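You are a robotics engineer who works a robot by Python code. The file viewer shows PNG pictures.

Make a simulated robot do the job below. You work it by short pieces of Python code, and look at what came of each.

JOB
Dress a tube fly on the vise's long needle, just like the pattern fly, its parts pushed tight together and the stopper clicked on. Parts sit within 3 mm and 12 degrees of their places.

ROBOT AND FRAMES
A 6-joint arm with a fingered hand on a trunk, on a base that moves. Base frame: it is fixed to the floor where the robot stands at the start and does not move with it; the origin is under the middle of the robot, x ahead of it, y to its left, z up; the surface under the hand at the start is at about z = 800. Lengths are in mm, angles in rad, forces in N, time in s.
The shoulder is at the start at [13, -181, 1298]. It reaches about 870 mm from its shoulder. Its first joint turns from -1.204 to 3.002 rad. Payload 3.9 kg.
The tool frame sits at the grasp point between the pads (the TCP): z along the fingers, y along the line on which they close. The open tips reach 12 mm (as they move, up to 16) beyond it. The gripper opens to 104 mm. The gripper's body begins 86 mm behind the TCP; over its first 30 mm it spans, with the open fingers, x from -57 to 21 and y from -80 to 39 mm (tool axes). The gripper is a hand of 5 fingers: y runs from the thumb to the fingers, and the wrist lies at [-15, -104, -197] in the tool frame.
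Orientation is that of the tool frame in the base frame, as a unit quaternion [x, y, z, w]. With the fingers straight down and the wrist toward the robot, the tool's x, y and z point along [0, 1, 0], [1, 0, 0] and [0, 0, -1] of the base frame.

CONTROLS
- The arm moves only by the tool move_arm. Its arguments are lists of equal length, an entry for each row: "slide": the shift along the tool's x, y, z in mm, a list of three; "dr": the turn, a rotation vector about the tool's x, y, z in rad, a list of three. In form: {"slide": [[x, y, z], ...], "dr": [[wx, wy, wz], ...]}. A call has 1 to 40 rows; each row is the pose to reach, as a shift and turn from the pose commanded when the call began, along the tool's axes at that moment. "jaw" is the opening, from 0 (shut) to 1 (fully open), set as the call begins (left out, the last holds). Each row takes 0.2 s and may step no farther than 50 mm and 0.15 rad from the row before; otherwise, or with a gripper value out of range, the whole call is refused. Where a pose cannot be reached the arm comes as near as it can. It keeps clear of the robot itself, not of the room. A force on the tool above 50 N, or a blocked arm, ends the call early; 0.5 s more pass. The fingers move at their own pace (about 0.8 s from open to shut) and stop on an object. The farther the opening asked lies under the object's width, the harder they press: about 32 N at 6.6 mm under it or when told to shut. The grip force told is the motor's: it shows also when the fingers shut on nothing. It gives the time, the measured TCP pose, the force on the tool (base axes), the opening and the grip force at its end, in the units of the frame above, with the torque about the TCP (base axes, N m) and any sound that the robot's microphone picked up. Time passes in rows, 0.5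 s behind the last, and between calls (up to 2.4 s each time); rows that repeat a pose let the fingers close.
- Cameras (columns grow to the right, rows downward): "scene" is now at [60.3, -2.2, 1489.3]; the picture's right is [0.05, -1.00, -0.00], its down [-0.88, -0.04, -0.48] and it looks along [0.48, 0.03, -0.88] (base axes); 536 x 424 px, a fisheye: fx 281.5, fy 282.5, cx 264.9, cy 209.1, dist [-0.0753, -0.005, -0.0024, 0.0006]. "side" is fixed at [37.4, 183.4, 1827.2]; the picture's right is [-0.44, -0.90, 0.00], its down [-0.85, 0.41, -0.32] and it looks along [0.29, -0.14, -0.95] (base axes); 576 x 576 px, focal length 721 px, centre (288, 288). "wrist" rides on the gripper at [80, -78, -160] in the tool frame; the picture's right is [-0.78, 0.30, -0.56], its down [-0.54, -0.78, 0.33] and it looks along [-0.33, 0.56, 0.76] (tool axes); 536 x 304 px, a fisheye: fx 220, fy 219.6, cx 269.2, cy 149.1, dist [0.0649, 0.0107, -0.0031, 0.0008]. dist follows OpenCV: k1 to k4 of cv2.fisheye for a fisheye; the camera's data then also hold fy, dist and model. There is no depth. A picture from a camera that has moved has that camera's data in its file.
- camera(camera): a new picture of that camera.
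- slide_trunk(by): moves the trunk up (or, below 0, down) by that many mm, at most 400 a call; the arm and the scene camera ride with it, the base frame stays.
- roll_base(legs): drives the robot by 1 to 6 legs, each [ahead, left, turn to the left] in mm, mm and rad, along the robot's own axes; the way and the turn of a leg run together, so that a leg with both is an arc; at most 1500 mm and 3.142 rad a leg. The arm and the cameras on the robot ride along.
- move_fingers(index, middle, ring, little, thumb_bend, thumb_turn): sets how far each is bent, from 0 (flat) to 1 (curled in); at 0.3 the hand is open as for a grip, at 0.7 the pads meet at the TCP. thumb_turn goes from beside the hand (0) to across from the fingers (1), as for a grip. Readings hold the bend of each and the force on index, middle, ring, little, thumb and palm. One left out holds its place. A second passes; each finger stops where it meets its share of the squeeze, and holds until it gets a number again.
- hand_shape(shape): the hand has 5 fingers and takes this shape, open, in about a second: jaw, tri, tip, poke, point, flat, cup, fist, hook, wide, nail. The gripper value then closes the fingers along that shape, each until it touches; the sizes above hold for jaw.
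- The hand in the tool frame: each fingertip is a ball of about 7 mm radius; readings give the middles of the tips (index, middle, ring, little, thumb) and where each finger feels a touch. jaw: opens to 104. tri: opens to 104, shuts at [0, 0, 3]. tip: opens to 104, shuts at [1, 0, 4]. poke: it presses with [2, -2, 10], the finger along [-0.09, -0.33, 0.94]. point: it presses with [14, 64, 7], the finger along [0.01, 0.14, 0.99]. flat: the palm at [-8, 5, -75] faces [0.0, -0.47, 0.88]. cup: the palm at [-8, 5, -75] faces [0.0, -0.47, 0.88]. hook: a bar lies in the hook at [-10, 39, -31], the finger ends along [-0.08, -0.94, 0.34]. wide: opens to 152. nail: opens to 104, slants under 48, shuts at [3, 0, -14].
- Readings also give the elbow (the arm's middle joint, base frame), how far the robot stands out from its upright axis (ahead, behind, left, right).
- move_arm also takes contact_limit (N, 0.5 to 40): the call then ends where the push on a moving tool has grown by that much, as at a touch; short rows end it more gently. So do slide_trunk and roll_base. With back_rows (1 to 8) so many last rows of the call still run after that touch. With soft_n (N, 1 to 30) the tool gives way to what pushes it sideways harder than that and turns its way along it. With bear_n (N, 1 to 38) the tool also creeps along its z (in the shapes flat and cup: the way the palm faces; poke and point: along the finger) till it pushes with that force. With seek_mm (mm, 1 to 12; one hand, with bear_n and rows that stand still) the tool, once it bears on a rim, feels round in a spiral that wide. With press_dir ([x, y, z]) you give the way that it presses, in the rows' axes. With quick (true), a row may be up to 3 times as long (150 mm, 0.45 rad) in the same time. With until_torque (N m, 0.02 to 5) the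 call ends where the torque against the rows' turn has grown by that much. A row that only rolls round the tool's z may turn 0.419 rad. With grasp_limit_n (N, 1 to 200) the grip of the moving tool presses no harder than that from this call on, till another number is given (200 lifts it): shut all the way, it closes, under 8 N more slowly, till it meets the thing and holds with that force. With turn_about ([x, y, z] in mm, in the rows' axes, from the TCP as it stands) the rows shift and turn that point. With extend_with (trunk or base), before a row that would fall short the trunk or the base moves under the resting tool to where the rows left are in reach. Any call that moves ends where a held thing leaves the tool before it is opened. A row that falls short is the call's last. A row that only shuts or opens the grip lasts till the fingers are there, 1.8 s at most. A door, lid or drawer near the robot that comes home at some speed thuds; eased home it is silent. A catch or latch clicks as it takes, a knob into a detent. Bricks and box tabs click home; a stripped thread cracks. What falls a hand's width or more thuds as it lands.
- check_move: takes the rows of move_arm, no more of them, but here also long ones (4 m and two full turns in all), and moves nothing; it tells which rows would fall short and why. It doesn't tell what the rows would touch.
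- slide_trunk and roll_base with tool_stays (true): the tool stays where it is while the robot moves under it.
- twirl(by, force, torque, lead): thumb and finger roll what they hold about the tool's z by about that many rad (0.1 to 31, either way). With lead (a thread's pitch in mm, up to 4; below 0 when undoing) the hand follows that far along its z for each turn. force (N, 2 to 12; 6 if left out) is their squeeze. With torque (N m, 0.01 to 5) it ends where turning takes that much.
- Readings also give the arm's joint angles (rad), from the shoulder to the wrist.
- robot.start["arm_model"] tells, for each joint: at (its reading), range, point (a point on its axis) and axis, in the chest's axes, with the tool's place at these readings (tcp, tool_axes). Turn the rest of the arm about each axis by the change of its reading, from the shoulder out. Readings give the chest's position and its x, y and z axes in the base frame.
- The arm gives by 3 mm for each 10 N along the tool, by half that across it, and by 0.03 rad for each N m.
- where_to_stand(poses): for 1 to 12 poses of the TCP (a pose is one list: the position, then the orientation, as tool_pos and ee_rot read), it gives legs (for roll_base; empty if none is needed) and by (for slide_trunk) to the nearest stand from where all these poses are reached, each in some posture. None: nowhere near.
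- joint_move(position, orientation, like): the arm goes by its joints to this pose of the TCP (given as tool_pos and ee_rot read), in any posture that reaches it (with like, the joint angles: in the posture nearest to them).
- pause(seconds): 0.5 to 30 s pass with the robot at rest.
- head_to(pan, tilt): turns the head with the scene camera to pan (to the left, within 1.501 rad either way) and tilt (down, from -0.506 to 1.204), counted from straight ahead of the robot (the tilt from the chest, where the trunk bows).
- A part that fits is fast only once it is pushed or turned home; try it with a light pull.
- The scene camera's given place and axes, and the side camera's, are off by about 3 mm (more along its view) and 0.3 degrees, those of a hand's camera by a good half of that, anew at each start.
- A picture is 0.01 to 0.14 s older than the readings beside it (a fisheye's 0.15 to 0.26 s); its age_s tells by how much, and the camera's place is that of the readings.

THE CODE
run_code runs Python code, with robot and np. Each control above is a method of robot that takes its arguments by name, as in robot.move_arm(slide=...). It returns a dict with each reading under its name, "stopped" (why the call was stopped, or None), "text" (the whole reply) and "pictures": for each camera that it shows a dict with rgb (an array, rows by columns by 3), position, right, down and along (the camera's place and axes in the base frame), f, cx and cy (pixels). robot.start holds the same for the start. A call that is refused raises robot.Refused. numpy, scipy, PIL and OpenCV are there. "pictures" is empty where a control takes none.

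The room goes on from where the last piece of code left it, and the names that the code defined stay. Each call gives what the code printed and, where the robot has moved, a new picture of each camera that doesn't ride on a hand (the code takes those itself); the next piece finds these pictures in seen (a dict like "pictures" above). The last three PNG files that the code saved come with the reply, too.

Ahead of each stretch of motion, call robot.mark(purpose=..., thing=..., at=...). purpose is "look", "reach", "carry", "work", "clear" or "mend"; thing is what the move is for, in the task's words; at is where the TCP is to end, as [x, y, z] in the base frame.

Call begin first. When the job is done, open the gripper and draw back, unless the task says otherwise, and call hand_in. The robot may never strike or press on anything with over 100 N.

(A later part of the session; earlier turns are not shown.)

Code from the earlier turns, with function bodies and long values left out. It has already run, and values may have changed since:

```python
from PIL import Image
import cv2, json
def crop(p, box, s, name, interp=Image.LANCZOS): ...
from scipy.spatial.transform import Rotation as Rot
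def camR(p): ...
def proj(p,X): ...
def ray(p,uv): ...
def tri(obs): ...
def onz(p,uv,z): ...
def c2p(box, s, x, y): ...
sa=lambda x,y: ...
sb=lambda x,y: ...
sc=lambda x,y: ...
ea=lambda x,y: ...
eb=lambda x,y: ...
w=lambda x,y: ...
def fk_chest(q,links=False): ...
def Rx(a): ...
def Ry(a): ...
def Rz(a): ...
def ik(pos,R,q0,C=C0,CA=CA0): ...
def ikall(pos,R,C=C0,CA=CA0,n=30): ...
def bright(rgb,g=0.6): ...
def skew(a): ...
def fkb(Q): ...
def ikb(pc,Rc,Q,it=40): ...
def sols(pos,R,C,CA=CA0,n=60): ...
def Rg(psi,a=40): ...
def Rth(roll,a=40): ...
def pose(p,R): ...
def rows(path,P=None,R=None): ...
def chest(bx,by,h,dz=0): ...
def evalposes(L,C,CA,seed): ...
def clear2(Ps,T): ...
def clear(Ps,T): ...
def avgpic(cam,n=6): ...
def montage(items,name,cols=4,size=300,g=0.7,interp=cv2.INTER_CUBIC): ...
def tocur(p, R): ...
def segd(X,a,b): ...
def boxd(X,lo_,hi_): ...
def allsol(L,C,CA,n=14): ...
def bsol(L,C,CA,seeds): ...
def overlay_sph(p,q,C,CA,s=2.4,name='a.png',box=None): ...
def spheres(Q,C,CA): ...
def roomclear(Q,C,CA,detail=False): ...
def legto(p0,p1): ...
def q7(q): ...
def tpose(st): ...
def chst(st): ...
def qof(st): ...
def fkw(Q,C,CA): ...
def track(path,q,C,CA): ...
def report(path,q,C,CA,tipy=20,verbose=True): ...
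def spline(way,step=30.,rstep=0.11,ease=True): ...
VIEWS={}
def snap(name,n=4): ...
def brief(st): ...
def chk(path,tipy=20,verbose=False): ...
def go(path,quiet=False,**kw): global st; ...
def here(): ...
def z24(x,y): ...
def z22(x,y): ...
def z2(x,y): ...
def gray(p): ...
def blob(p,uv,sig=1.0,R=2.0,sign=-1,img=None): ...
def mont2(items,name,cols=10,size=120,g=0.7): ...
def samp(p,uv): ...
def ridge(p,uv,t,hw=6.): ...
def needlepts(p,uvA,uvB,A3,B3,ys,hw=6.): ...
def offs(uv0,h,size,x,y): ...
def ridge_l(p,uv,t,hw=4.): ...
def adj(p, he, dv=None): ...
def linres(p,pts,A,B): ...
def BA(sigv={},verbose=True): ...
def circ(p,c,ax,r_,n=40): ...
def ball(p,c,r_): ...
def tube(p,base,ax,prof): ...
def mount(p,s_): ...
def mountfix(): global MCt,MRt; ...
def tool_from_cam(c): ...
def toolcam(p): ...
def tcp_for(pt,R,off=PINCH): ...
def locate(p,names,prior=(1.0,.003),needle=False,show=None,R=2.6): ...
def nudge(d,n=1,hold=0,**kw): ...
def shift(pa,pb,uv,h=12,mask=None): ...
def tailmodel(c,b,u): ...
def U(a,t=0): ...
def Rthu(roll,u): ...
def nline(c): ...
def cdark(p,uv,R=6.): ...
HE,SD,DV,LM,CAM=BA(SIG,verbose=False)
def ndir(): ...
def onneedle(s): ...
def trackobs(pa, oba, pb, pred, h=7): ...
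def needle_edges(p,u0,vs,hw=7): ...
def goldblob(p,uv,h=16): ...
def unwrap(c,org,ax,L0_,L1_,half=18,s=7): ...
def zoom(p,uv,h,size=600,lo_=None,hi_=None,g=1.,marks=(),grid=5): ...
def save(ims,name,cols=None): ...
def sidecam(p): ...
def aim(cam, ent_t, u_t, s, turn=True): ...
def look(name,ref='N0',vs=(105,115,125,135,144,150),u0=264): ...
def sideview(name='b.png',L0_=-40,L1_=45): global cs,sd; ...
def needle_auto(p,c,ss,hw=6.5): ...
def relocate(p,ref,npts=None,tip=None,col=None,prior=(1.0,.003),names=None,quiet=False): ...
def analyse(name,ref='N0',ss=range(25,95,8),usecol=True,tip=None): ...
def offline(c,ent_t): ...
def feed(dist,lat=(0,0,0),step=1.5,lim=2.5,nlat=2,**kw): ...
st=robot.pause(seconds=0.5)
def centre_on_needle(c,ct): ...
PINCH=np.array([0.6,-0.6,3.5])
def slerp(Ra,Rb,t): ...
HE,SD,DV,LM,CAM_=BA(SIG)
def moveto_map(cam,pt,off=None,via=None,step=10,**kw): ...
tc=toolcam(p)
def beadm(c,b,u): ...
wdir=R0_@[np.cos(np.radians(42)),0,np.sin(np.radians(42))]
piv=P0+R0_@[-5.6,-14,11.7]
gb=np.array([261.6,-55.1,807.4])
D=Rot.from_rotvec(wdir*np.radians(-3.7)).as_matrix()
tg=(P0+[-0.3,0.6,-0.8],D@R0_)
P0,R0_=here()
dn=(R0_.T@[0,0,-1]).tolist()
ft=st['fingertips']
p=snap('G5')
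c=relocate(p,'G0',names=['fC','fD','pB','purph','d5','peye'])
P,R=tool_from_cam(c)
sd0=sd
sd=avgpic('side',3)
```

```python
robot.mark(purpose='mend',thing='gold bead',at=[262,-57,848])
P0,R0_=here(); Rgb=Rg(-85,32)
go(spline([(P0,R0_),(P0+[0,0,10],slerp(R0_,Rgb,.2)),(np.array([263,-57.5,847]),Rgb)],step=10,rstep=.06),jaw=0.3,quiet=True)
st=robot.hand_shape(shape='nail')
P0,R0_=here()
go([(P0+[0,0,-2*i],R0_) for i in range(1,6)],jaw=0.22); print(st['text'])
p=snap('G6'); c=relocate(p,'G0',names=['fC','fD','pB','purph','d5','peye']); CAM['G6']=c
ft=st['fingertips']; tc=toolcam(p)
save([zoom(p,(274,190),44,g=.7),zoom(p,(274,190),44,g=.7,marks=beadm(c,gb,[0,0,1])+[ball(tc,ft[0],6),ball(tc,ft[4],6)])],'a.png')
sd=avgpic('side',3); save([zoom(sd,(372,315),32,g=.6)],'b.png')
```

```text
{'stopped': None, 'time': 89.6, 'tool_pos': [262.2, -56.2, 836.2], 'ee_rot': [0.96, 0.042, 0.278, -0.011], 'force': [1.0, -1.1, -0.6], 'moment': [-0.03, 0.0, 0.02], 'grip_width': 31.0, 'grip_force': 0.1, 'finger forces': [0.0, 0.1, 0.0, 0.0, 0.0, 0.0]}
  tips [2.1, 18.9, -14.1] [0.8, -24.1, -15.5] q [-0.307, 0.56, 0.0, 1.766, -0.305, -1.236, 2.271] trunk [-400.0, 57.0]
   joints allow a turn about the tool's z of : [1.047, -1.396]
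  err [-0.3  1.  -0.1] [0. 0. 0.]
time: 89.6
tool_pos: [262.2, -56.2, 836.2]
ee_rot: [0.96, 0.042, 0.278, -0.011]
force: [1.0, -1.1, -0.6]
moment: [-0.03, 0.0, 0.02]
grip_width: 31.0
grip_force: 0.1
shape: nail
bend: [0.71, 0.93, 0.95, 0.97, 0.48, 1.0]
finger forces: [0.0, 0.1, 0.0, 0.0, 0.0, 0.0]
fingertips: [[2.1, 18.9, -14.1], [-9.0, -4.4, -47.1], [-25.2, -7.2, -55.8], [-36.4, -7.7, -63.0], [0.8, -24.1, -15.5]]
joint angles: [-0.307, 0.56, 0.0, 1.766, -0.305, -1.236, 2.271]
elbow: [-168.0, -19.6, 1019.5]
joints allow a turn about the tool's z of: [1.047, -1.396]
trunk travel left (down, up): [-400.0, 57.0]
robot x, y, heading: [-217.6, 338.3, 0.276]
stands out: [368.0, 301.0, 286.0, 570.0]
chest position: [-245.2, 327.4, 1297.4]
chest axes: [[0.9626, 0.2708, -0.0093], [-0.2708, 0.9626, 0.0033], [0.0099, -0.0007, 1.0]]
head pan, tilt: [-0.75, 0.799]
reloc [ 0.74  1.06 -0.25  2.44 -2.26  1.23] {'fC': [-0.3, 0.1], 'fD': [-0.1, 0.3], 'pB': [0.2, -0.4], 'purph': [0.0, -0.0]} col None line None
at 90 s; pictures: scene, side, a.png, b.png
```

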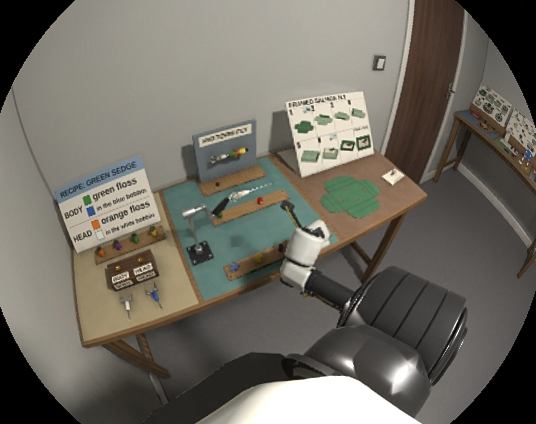

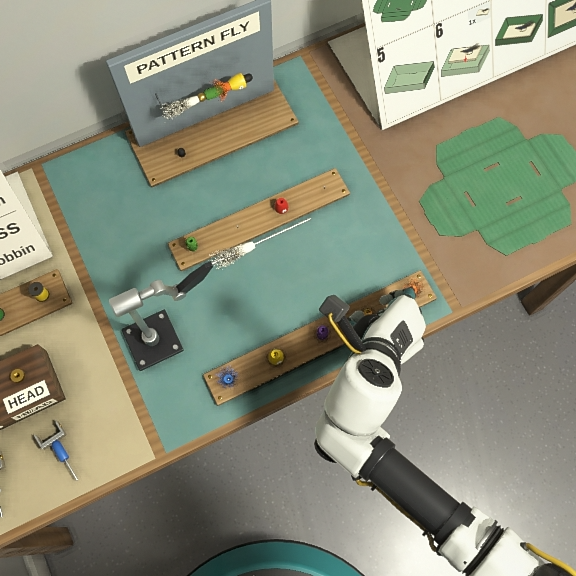

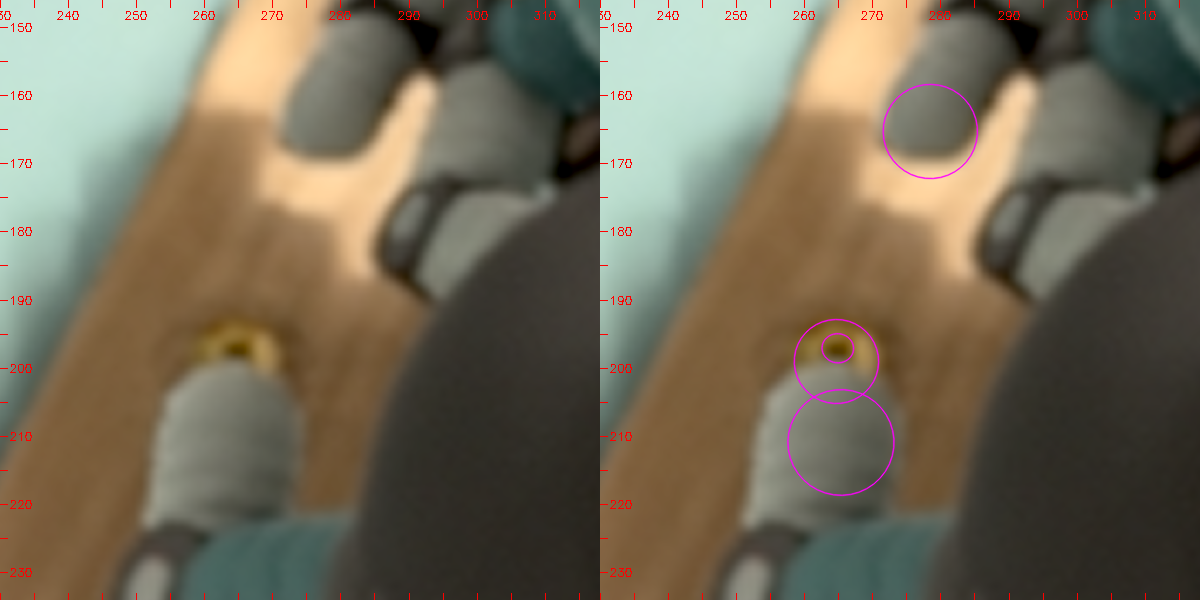

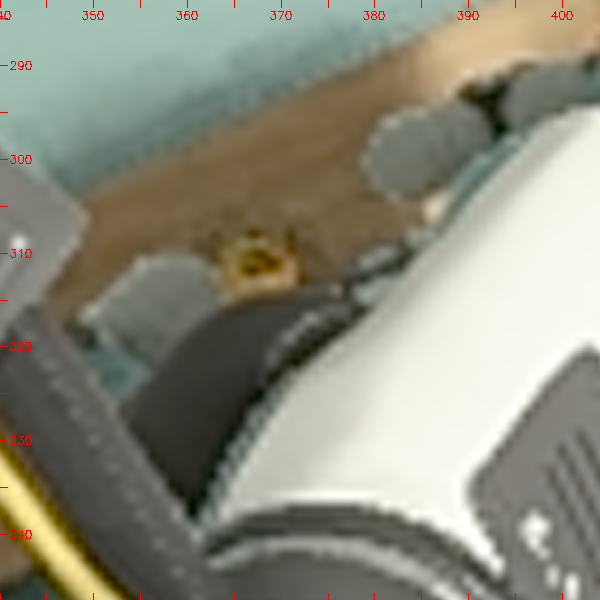

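```python
NAIL=np.array([2.5,-1.2,-10.6])
robot.mark(purpose='reach',thing='gold bead',at=[266,-56,803])
moveto_map(c,np.r_[gb[:2],816.5],off=NAIL,via=np.array([0,0,14]),step=6,contact_limit=3,quiet=True); print(st['stopped'])
P0,R0_=here(); dn=(R0_.T@[0,0,-1]).tolist()
go([(P0,R0_)]*10,bear_n=2,press_dir=dn)
p=snap('G7'); c=relocate(p,'G0',names=['fC','fD','pB','purph','d5','peye']); CAM['G7']=c
P,R=tool_from_cam(c); print('nail point',P+R@NAIL,'bead in tool',R.T@(gb+[0,0,5]-P),[(P+R@np.array(t)).round(1) for t in st['fingertips']])
ft=st['fingertips']
save([zoom(p,(272,186),32,g=.7),zoom(p,(272,186),32,g=.7,marks=beadm(c,gb,[0,0,1])+[proj(tc,[ft[0],ft[4]]),proj(tc,NAIL)])],'a.png')
sd=avgpic('side',3); save([zoom(sd,(370,313),24,g=.6)],'b.png')
```

```text
None
{'stopped': None, 'time': 94.0, 'tool_pos': [264.6, -57.4, 802.8], 'ee_rot': [0.96, 0.042, 0.278, -0.011], 'force': [-0.3, 0.3, 2.8], 'moment': [0.0, 0.01, 0.01], 'grip_width': 23.1, 'grip_force': 0.1, 'finger forces': [1.5, 0.0, 0.0, 0.1, 0.8, 0.1]}
  tips [1.3, 18.9, -13.9] [3.2, -19.5, -14.7] q [-0.271, 0.499, 0.0, 1.637, -0.367, -1.134, 2.278] trunk [-400.0, 57.0]
   mean force : [-0.01, 0.03, 1.05]
   touch : [[-2.7, 22.7, -8.7], None, None, None, [-2.4, -22.0, -8.1]]
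   joints allow a turn about the tool's z of : [1.047, -1.222]
  err [ 0.   0.  -3.8] [0. 0. 0.]
reloc [ 1.19  0.43 -0.28  1.21 -2.01 -3.3 ] {'fC': [-0.4, 0.0], 'fD': [-0.0, 0.4], 'pB': [0.4, -0.6]} col None line None
nail point [261.98 -55.54 812.78] bead in tool [  2.01  -1.67 -10.47] [array([260.9, -75.8, 815. ]), array([232.5, -54.9, 837.7]), array([215.5, -53.4, 835.7]), array([201.1, -53.9, 835.4]), array([258.8, -37.4, 816.5])]
at 94 s; pictures: scene, side, a.png, b.png
```

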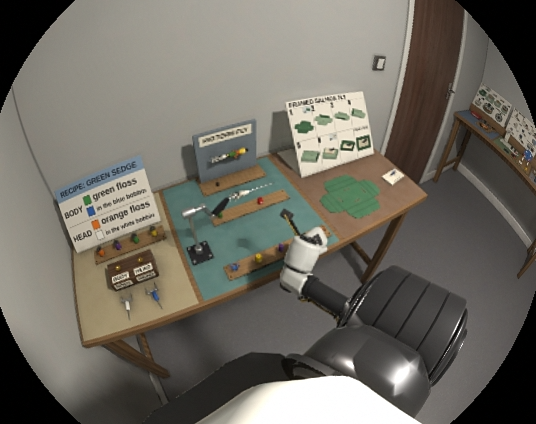

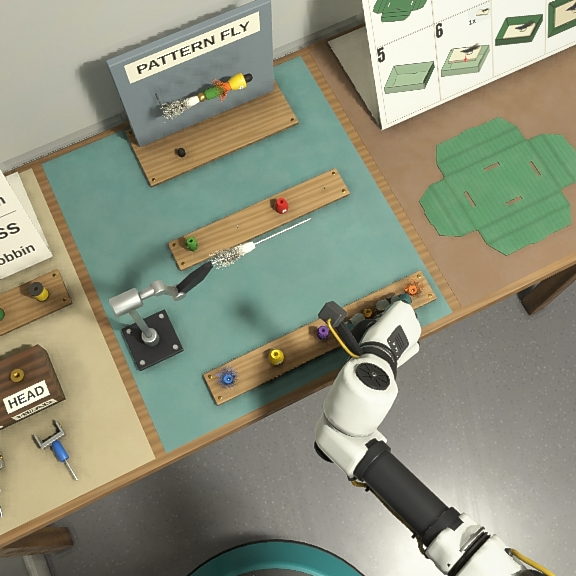

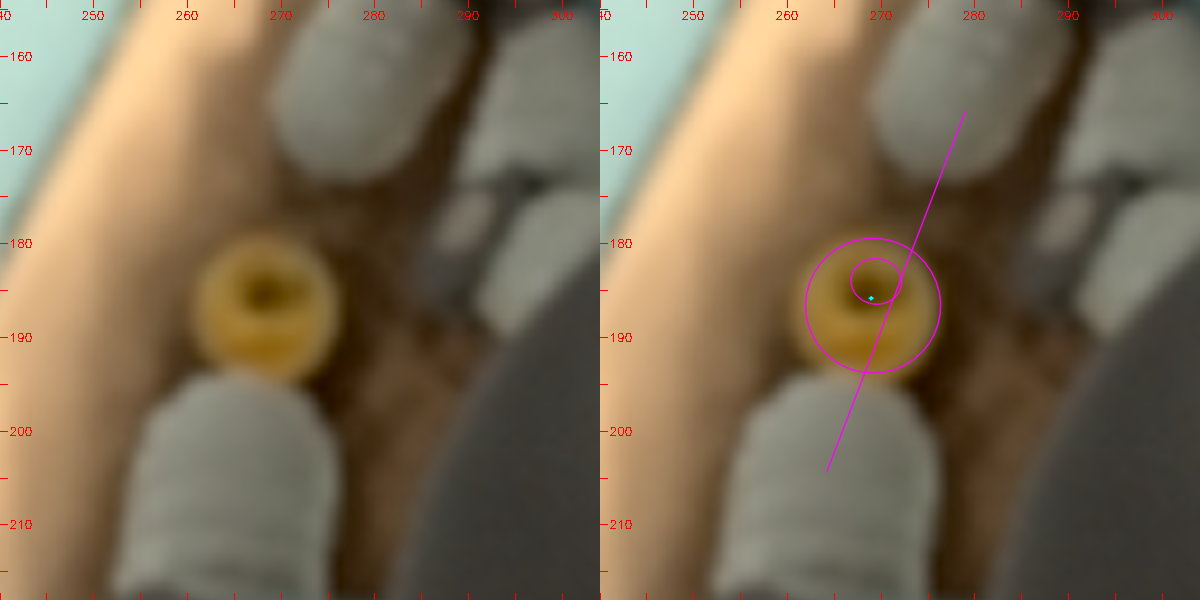

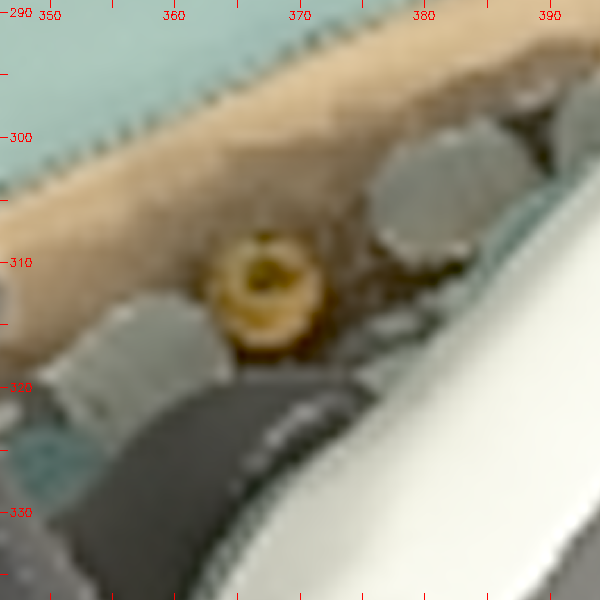

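```python
nudge([1.4,0.2,0.7],hold=1,quiet=True)
P0,R0_=here(); dn=(R0_.T@[0,0,-1]).tolist()
go([(P0,R0_)]*10,bear_n=2,press_dir=dn,jaw=0,grasp_limit_n=5)
p=snap('G8'); sd0=avgpic('side',3)
robot.mark(purpose='carry',thing='gold bead',at=[365,-25,986])
nudge([0,0,6],n=3,hold=2)
p=snap('G9'); sd=avgpic('side',3)
save([zoom(VIEWS['G8'],(270,186),18,g=.7),zoom(p,(270,186),18,g=.7),zoom(sd0,(368,312),14,g=.6),zoom(sd,(368,312),14,g=.6)],'a.png',2)
```

```text
{'stopped': None, 'time': 96.9, 'tool_pos': [265.9, -57.6, 803.3], 'ee_rot': [0.96, 0.042, 0.278, -0.011], 'force': [-0.3, -0.5, 1.9], 'moment': [0.0, -0.04, -0.01], 'grip_width': 7.8, 'grip_force': 2.2, 'finger forces': [4.2, 0.0, 0.2, 0.0, 3.1, 0.0]}
  tips [3.9, 7.3, -13.5] [2.5, -14.4, -15.7] q [-0.265, 0.497, 0.0, 1.632, -0.367, -1.133, 2.274] trunk [-400.0, 57.0]
   mean force : [-0.03, -0.05, 1.39]
   touch : [[1.8, 4.3, -12.1], None, None, None, [2.7, -9.7, -14.2]]
   joints allow a turn about the tool's z of : [1.047, -1.222]
  err [ 0.8 -1.1  0.9] [0. 0. 0.]
{'stopped': None, 'time': 98.2, 'tool_pos': [265.8, -58.3, 807.1], 'ee_rot': [0.96, 0.042, 0.278, -0.011], 'force': [-0.7, 0.3, -0.2], 'moment': [0.05, 0.04, 0.02], 'grip_width': 7.1, 'grip_force': 2.8, 'finger forces': [2.7, 0.0, 0.0, 0.0, 2.5, 0.0]}
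  tips [4.4, 6.8, -13.0] [2.5, -14.4, -15.7] q [-0.271, 0.506, 0.0, 1.655, -0.358, -1.15, 2.271] trunk [-400.0, 57.0]
   mean force : [0.09, -0.16, -0.07]
   touch : [[1.2, 2.9, -9.2], None, None, None, [1.1, -9.9, -11.8]]
   joints allow a turn about the tool's z of : [1.047, -1.222]
  err [-0.1 -0.7 -2.2] [0. 0. 0.]
at 98 s; pictures: scene, side, a.png
```

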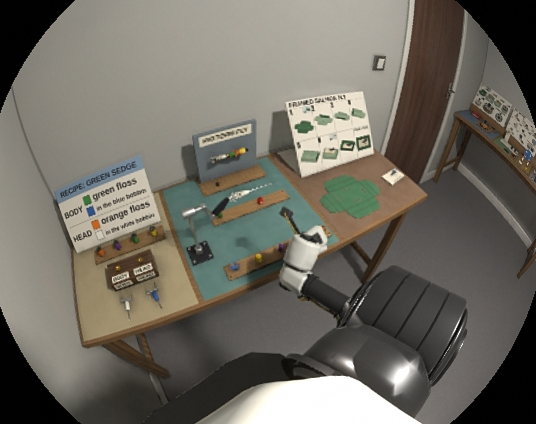

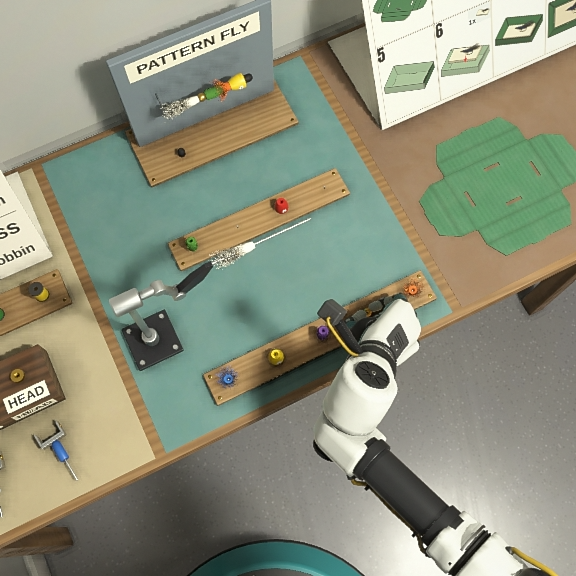

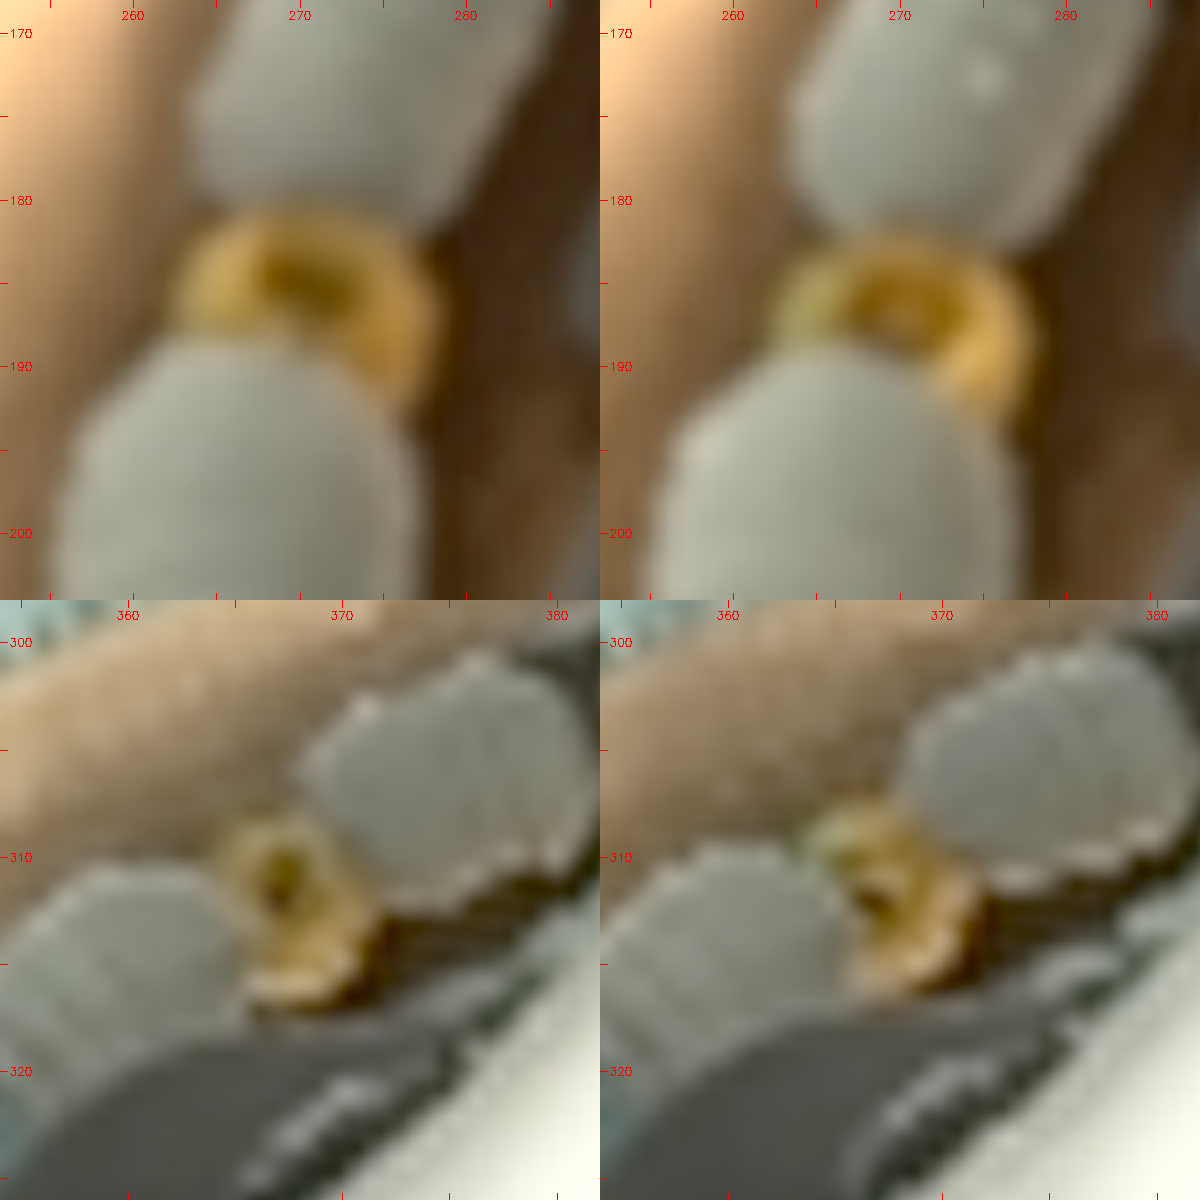

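```python
nudge([0,0,4],n=2,hold=1)
p=snap('G10'); sd0=sd; sd=avgpic('side',3)
save([zoom(VIEWS['G9'],(270,186),18,g=.7),zoom(p,(270,186),18,g=.7),zoom(sd0,(368,312),14,g=.6),zoom(sd,(368,312),14,g=.6)],'a.png',2)
```

```text
{'stopped': None, 'time': 98.9, 'tool_pos': [265.5, -56.7, 810.7], 'ee_rot': [0.96, 0.042, 0.278, -0.011], 'force': [-0.1, -0.2, -0.1], 'moment': [0.0, 0.0, 0.01], 'grip_width': 6.8, 'grip_force': 2.7, 'finger forces': [3.0, 0.0, 0.0, 0.0, 2.8, 0.0]}
  tips [4.4, 6.8, -13.0] [2.5, -14.4, -15.7] q [-0.272, 0.511, 0.0, 1.667, -0.353, -1.161, 2.269] trunk [-400.0, 57.0]
   touch : [[2.0, 2.1, -10.1], None, None, None, [1.8, -9.7, -11.5]]
   joints allow a turn about the tool's z of : [1.047, -1.222]
  err [-0.3  1.6 -0.4] [0. 0. 0.]
at 99 s; pictures: scene, side, a.png
```

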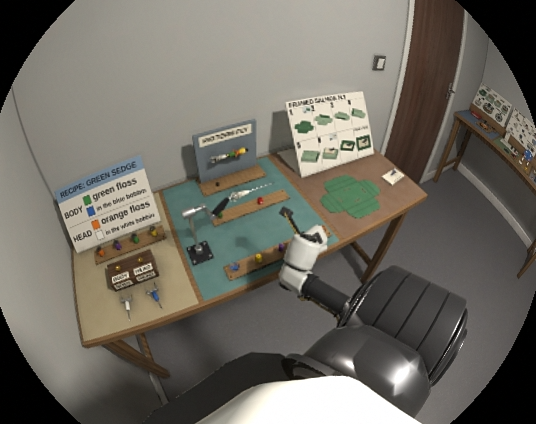

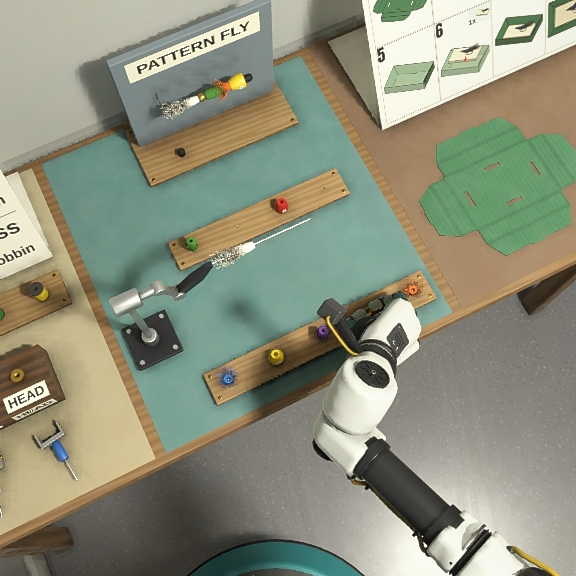

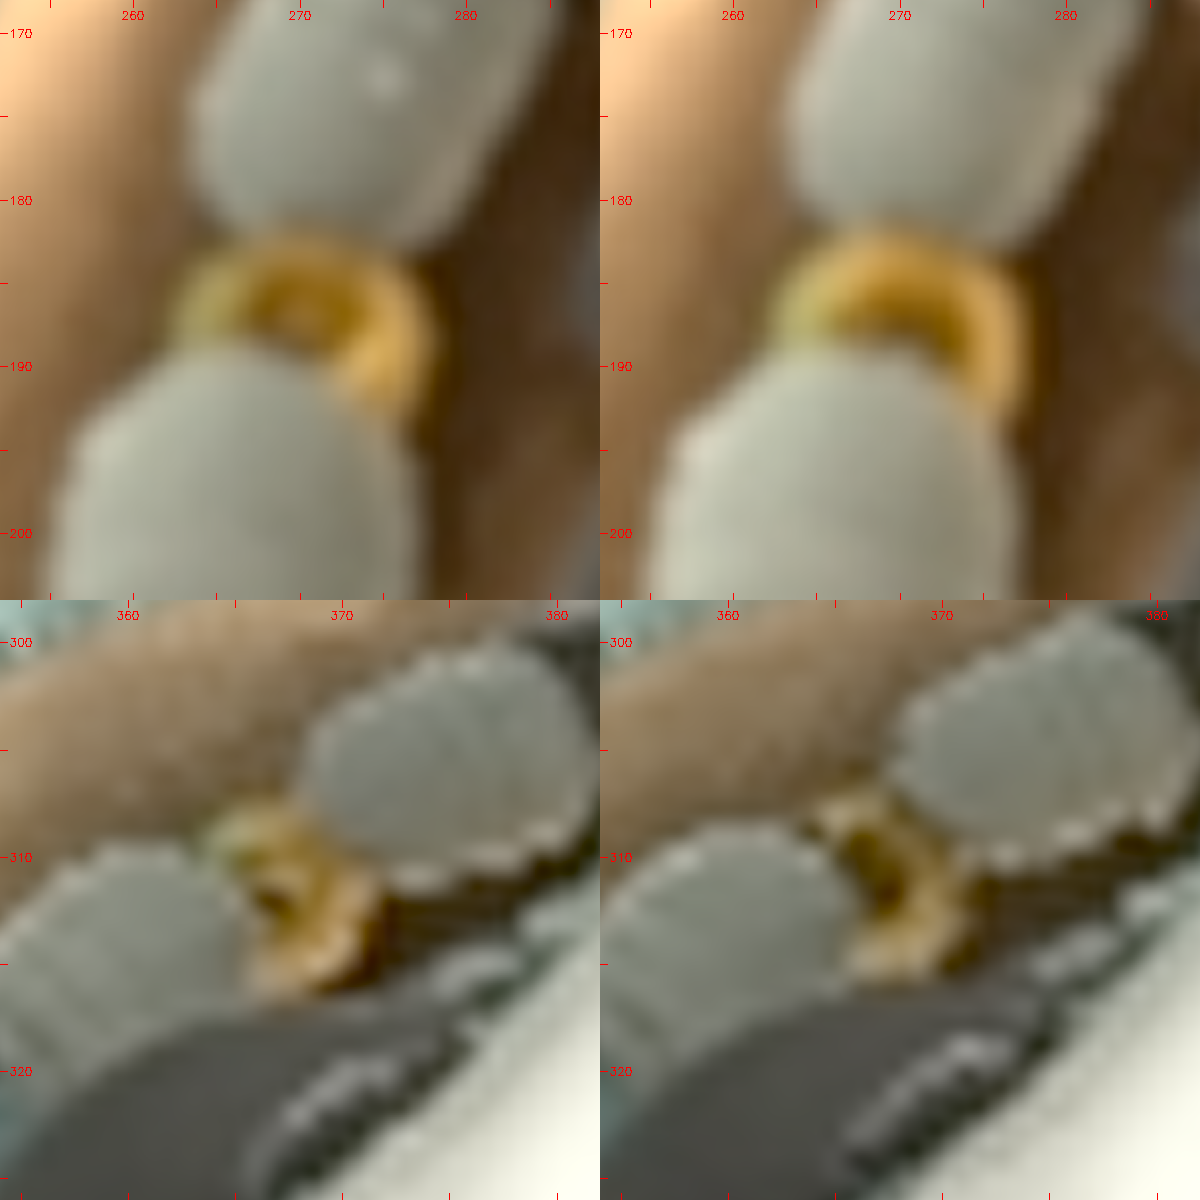

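```python
st=robot.pause(seconds=3); brief(st)
p=snap('G11'); sd0=sd; sd=avgpic('side',3)
save([zoom(VIEWS['G10'],(270,186),18,g=.7),zoom(p,(270,186),18,g=.7),zoom(sd0,(368,312),14,g=.6),zoom(sd,(368,312),14,g=.6)],'a.png',2)
```

```text
{'stopped': None, 'time': 101.9, 'tool_pos': [265.5, -56.8, 810.7], 'ee_rot': [0.96, 0.042, 0.278, -0.011], 'force': [-0.1, 0.5, -1.0], 'moment': [0.03, 0.03, -0.01], 'grip_width': 6.8, 'grip_force': 3.3, 'finger forces': [2.9, 0.0, 0.0, 0.0, 2.6, 0.0]}
  tips [4.4, 6.8, -13.0] [2.5, -14.4, -15.7] q [-0.272, 0.511, 0.0, 1.667, -0.351, -1.161, 2.269] trunk [-400.0, 57.0]
   mean force : [0.11, -0.01, -0.03]
   touch : [[1.9, 1.7, -9.7], None, None, None, [1.8, -10.6, -11.9]]
at 102 s; pictures: scene, side, a.png
```

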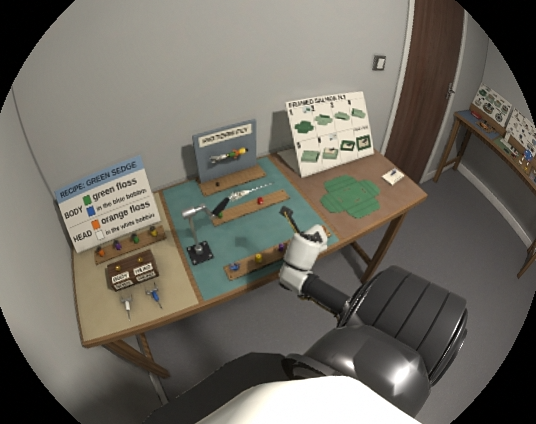

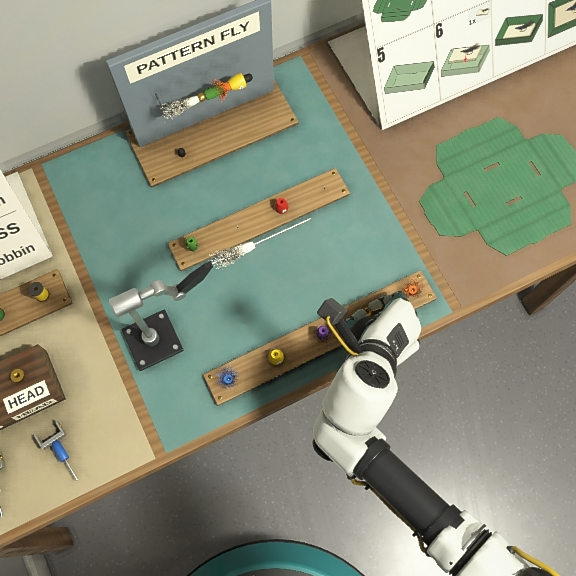

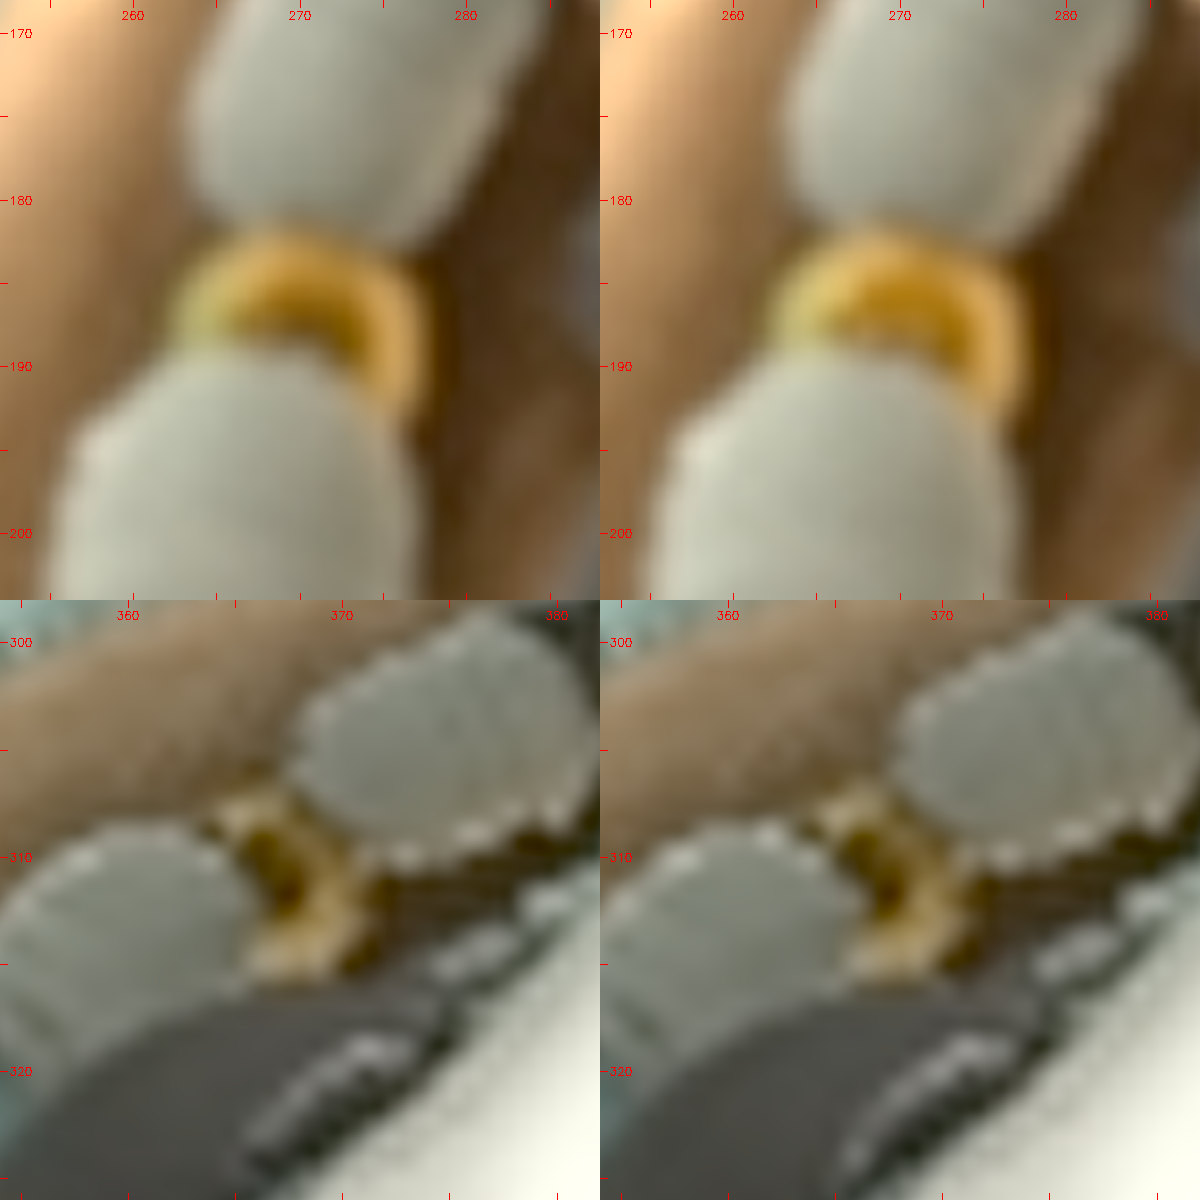

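```python
NX,NZ=365.,984.2
OBS=[((365.5,-8.5,NZ),(364.2,131,NZ),2),((364,131,NZ),(363.7,183,NZ-45),11),((363.7,183,NZ-45),(363.5,212,NZ),11),((363.5,212,NZ),(363,268,NZ),17),((363,255,800),(363,255,NZ),9)]
im=cv2.resize(bright(VIEWS['N9']['rgb'],.8),None,fx=2,fy=2,interpolation=cv2.INTER_CUBIC); c9=adj(VIEWS['N9'],HE)
for a_,b_,r_ in OBS[1:4]:
    for t in np.linspace(0,1,5): cv2.polylines(im,[(ball(c9,np.array(a_)*(1-t)+np.array(b_)*t,r_)*2).astype(np.int32)],True,(255,0,0),1)
Image.fromarray(im).save('a.png')
tc=toolcam(VIEWS['G11']); o,d=ray(tc,(269.8,189.3)); bc=o+d*((-4.1-o[1])/d[1]); print('bead centre from ray & y',bc)
bc2=o+d*((np.array([1.8,-4.2,-10.8])-o)@d); print('closest to touch mid',bc2)
sdq=np.array([0,.4,1.4,-1.5,-1,1.5])
for a_,t_ in [(31,-14),(36,-12),(38,-10),(40,-12),(40,-7)]:
    for roll in (20,35,55):
        Rr=Rthu(roll,U(a_,t_)); L=[(tcp_for(onneedle(s_),Rr,bc2),Rr) for s_ in (-25,-25,-5,12,25)]
        Q,E,SV=track(L,sdq,*chst(st)); T,Rt,Ps,As=fkb(Q)
        print(a_,t_,roll,'room',roomclear(Q,*chst(st))[1:].round(),'which',roomclear(Q,*chst(st),True)[3].argmin(),'body',clear(Ps,T)[1:].round(),E.max().round(1),Q[3])
```

```text
bead centre from ray & y [  1.21  -4.1  -11.63]
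closest to touch mid [  1.05  -3.95 -11.33]
31 -14 20 room [ 2.  8. -2. -7.] which 11 body [81. 68. 57. 49.] 0.0 [ 0.3   0.23  1.41 -1.05 -1.27  0.45]
31 -14 35 room [-2.  3. -2. -7.] which 11 body [84. 71. 61. 52.] 0.0 [ 0.22  0.24  1.41 -1.21 -1.19  0.79]
31 -14 55 room [-9. -6. -9. -8.] which 11 body [87. 75. 65. 57.] 0.0 [ 0.17  0.26  1.32 -1.46 -1.18  1.29]
36 -12 20 room [15. 19. 10.  6.] which 11 body [89. 76. 64. 55.] 0.0 [ 0.26  0.25  1.5  -0.95 -1.24  0.43]
36 -12 35 room [13. 18. 10.  6.] which 11 body [92. 79. 68. 59.] 0.0 [ 0.18  0.27  1.48 -1.13 -1.14  0.78]
36 -12 55 room [7. 9. 8. 6.] which 11 body [96. 84. 73. 65.] 0.0 [ 0.12  0.29  1.39 -1.43 -1.1   1.33]
38 -10 20 room [22. 22. 19. 15.] which 11 body [94. 80. 68. 59.] 0.0 [ 0.23  0.27  1.54 -0.9  -1.22  0.41]
38 -10 35 room [21. 22. 19. 15.] which 11 body [98. 84. 72. 63.] 0.0 [ 0.15  0.29  1.52 -1.1  -1.1   0.78]
38 -10 55 room [16. 17. 17. 16.] which 11 body [101.  89.  78.  70.] 0.0 [ 0.09  0.31  1.41 -1.44 -1.06  1.35]
40 -12 20 room [23. 23. 18. 14.] which 11 body [95. 81. 69. 60.] 0.0 [ 0.24  0.27  1.54 -0.86 -1.24  0.42]
40 -12 35 room [22. 23. 18. 14.] which 11 body [99. 85. 73. 64.] 0.0 [ 0.15  0.29  1.53 -1.05 -1.11  0.78]
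40 -12 55 room [18. 20. 18. 14.] which 11 body [102.  90.  79.  70.] 0.0 [ 0.08  0.31  1.43 -1.39 -1.05  1.35]
40 -7 20 room [24. 24. 24. 24.] which 15 body [101.  86.  74.  64.] 0.0 [ 0.2   0.29  1.59 -0.84 -1.18  0.39]
40 -7 35 room [24. 24. 24. 24.] which 15 body [105.  90.  78.  69.] 0.0 [ 0.11  0.31  1.55 -1.07 -1.04  0.78]
40 -7 55 room [24. 24. 24. 24.] which 15 body [108.  95.  85.  76.] 0.0 [ 0.06  0.34  1.42 -1.45 -1.01  1.38]
at 102 s; pictures: a.png
```

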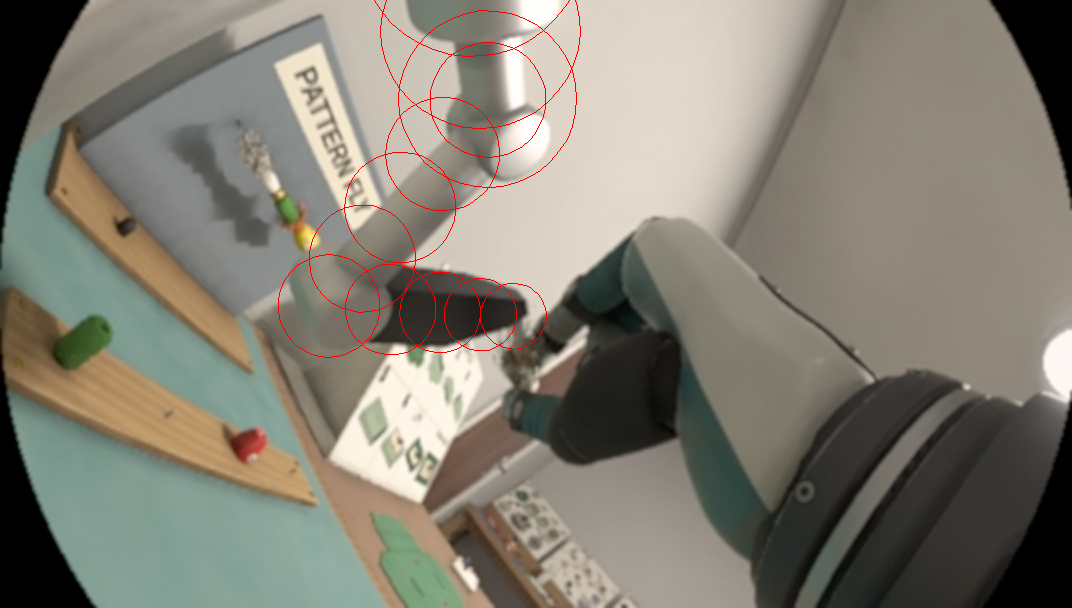

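```python
bc=np.array([1.1,-4.0,-11.3]); ub=U(32,-14); uth=U(37,-10)
Rr=Rthu(48,uth); pre=tcp_for(onneedle(-24),Rr,bc)
P0,R0_=here()
way=[(P0,R0_),(P0+[0,0,16],R0_),([272,-62,885],slerp(R0_,Rr,.2)),([315,-58,955],slerp(R0_,Rr,.75)),(pre,Rr)]
path=[(P0+[0,0,3],R0_),(P0+[0,0,8],R0_)]+spline([(P0+[0,0,8],R0_)]+way[1:],step=28,rstep=.11)
Q=chk(path,12); print(roomclear(Q,*chst(st)).round())
assert roomclear(Q,*chst(st)).min()>14
go(path)
p=snap('B0'); crop(bright(p['rgb'],.8),(0,0,536,304),2.4,'a.png')
save([zoom(p,(270,180),24,g=.7),zoom(VIEWS['G11'],(270,180),24,g=.7)],'c.png')
sideview(L0_=-30,L1_=50)
```

```text
n19 e0.0 m0.63 sv78 body98 room16 tips26 dq0.11 [ 0.08  0.39  1.44 -1.26 -1.05  1.18]
[ 46.  51.  64.  80. 101. 103. 100.  96.  87.  79.  71.  63.  54.  46.  38.  31.  28.  22.  16.]
{'stopped': None, 'time': 106.9, 'tool_pos': [371.8, -42.6, 984.7], 'ee_rot': [0.765, 0.412, -0.035, 0.494], 'force': [0.5, -0.4, -0.8], 'moment': [0.01, 0.02, -0.03], 'grip_width': 6.8, 'grip_force': 3.1, 'finger forces': [2.9, 0.0, 0.0, 0.1, 2.8, 0.0]}
  tips [4.4, 6.8, -13.0] [2.5, -14.4, -15.7] q [0.079, 0.384, 0.0, 1.459, -1.25, -1.054, 1.15] trunk [-400.0, 57.0]
   touch : [[1.9, 2.0, -9.6], None, None, None, [1.6, -10.3, -12.1]]
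   joints allow a turn about the tool's z of : [1.92, -3.84]
  err [0.13 0.06 2.84] [0.09 0.41 0.19]
at 107 s; pictures: scene, side, a.png, c.png, b.png
```

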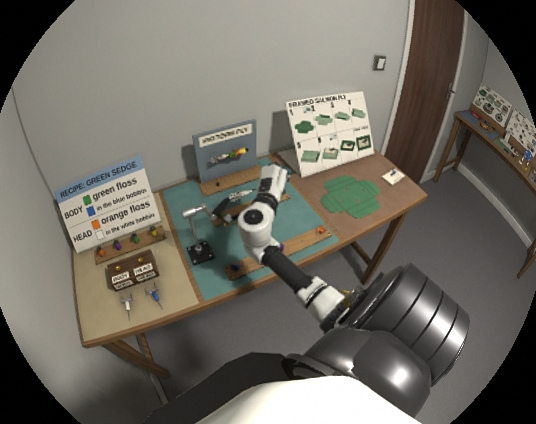

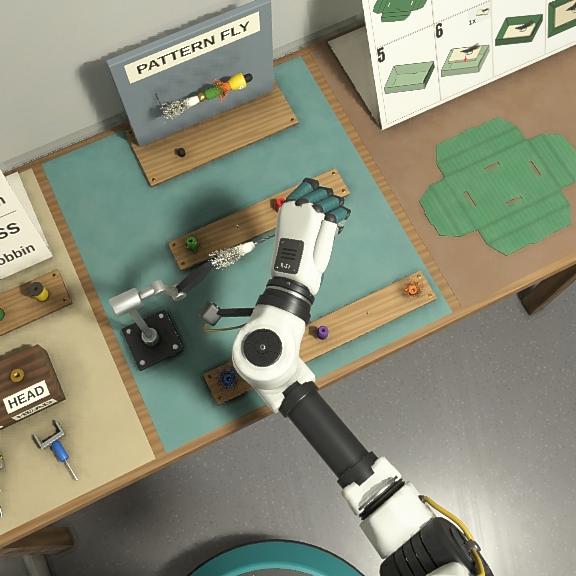

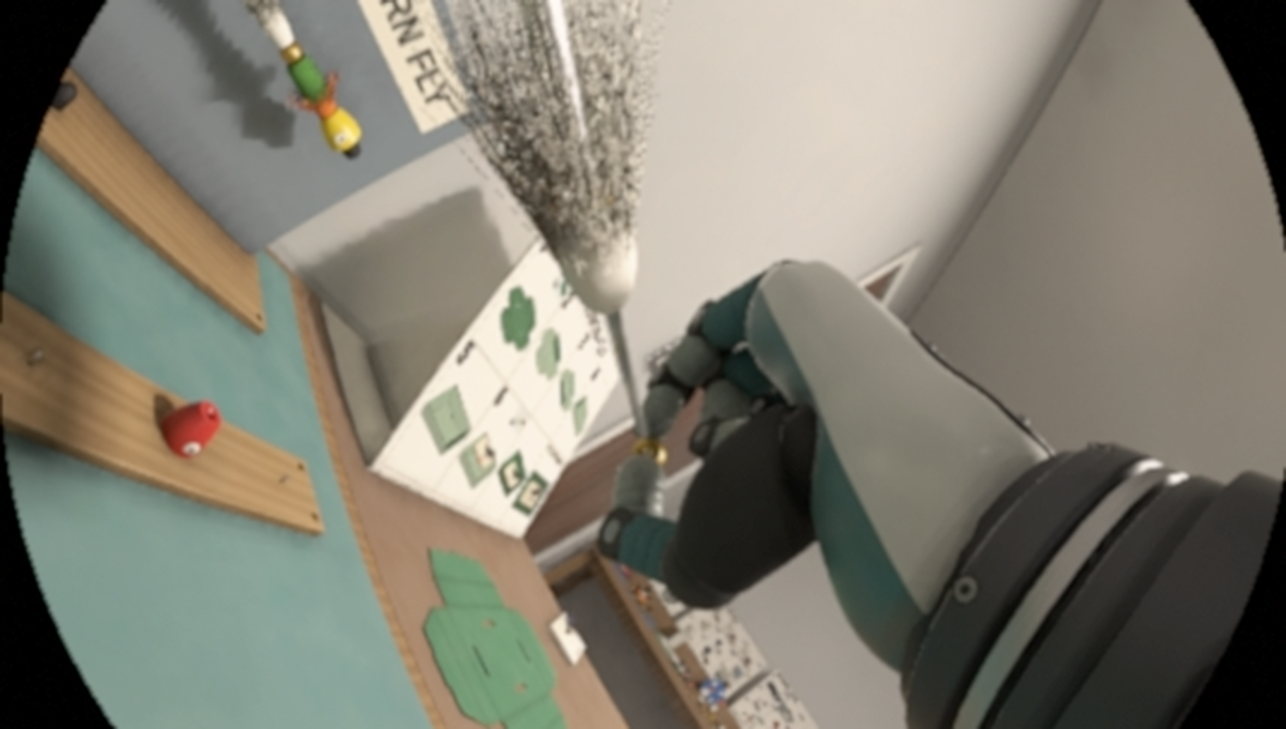

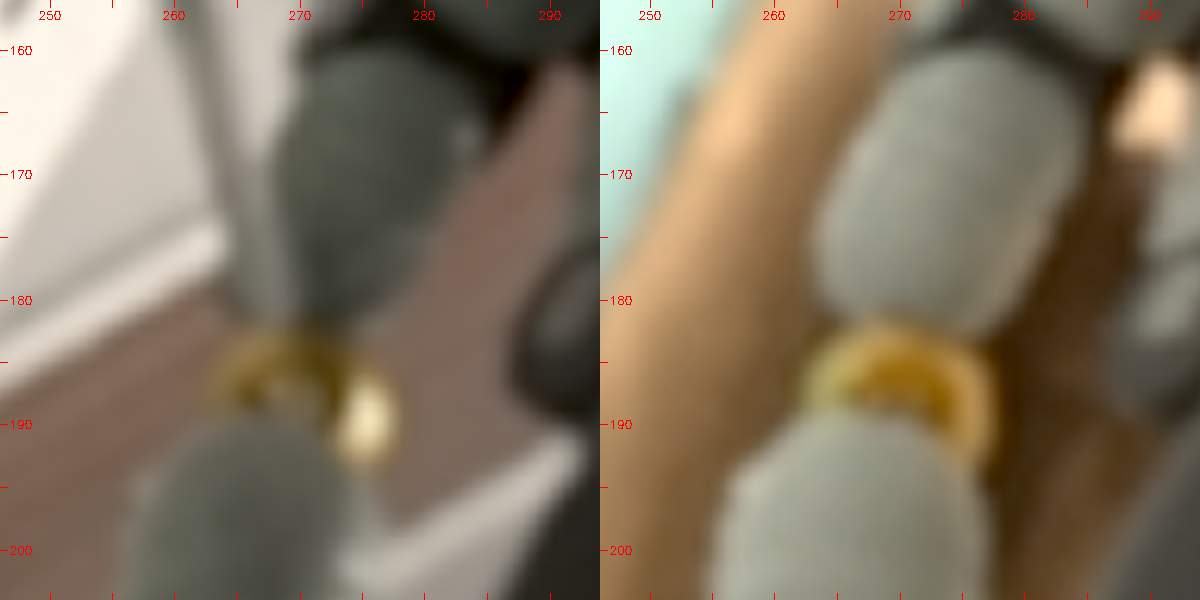

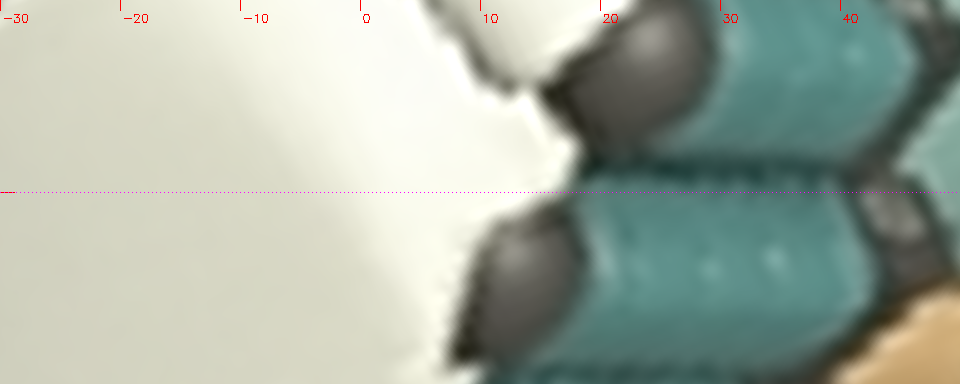

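```python
p=snap('B0',12)
def decon(p,sig=1.0,it=25):
    f=p['f32'].astype(np.float64)+5; e=f.copy(); B=lambda x:cv2.GaussianBlur(x,(0,0),sig)
    for i in range(it): e*=B(f/B(e))
    q=dict(p); q['f32']=(e-5).astype(np.float32); return q
save([zoom(decon(p),(269,185),12,g=.7,grid=2),zoom(decon(VIEWS['G11']),(269,185),12,g=.7,grid=2),zoom(decon(VIEWS['G8']),(269,185),12,g=.7,grid=2),zoom(decon(VIEWS['G7']),(269,185),12,g=.7,grid=2)],'a.png',2)
c=relocate(p,'N0'); print('tip px',proj(c,LM['tip']),[proj(c,onneedle(s_)).round(1) for s_ in (15,30,45,60)])
```

```text
reloc [ 1.43 -1.08 -0.67  1.34 -0.01 -0.18] {'fC': [0.0, -0.0], 'fD': [0.1, -0.2], 'pB': [-0.1, -0.2], 'peye': [-0.1, 0.6], 'd6': [0.0, 0.1]} col None line None
tip px [267.56 182.27] [array([265.8, 175.6]), array([263.7, 167.4]), array([261.2, 157.4]), array([258. , 144.8])]
at 107 s; pictures: a.png
```

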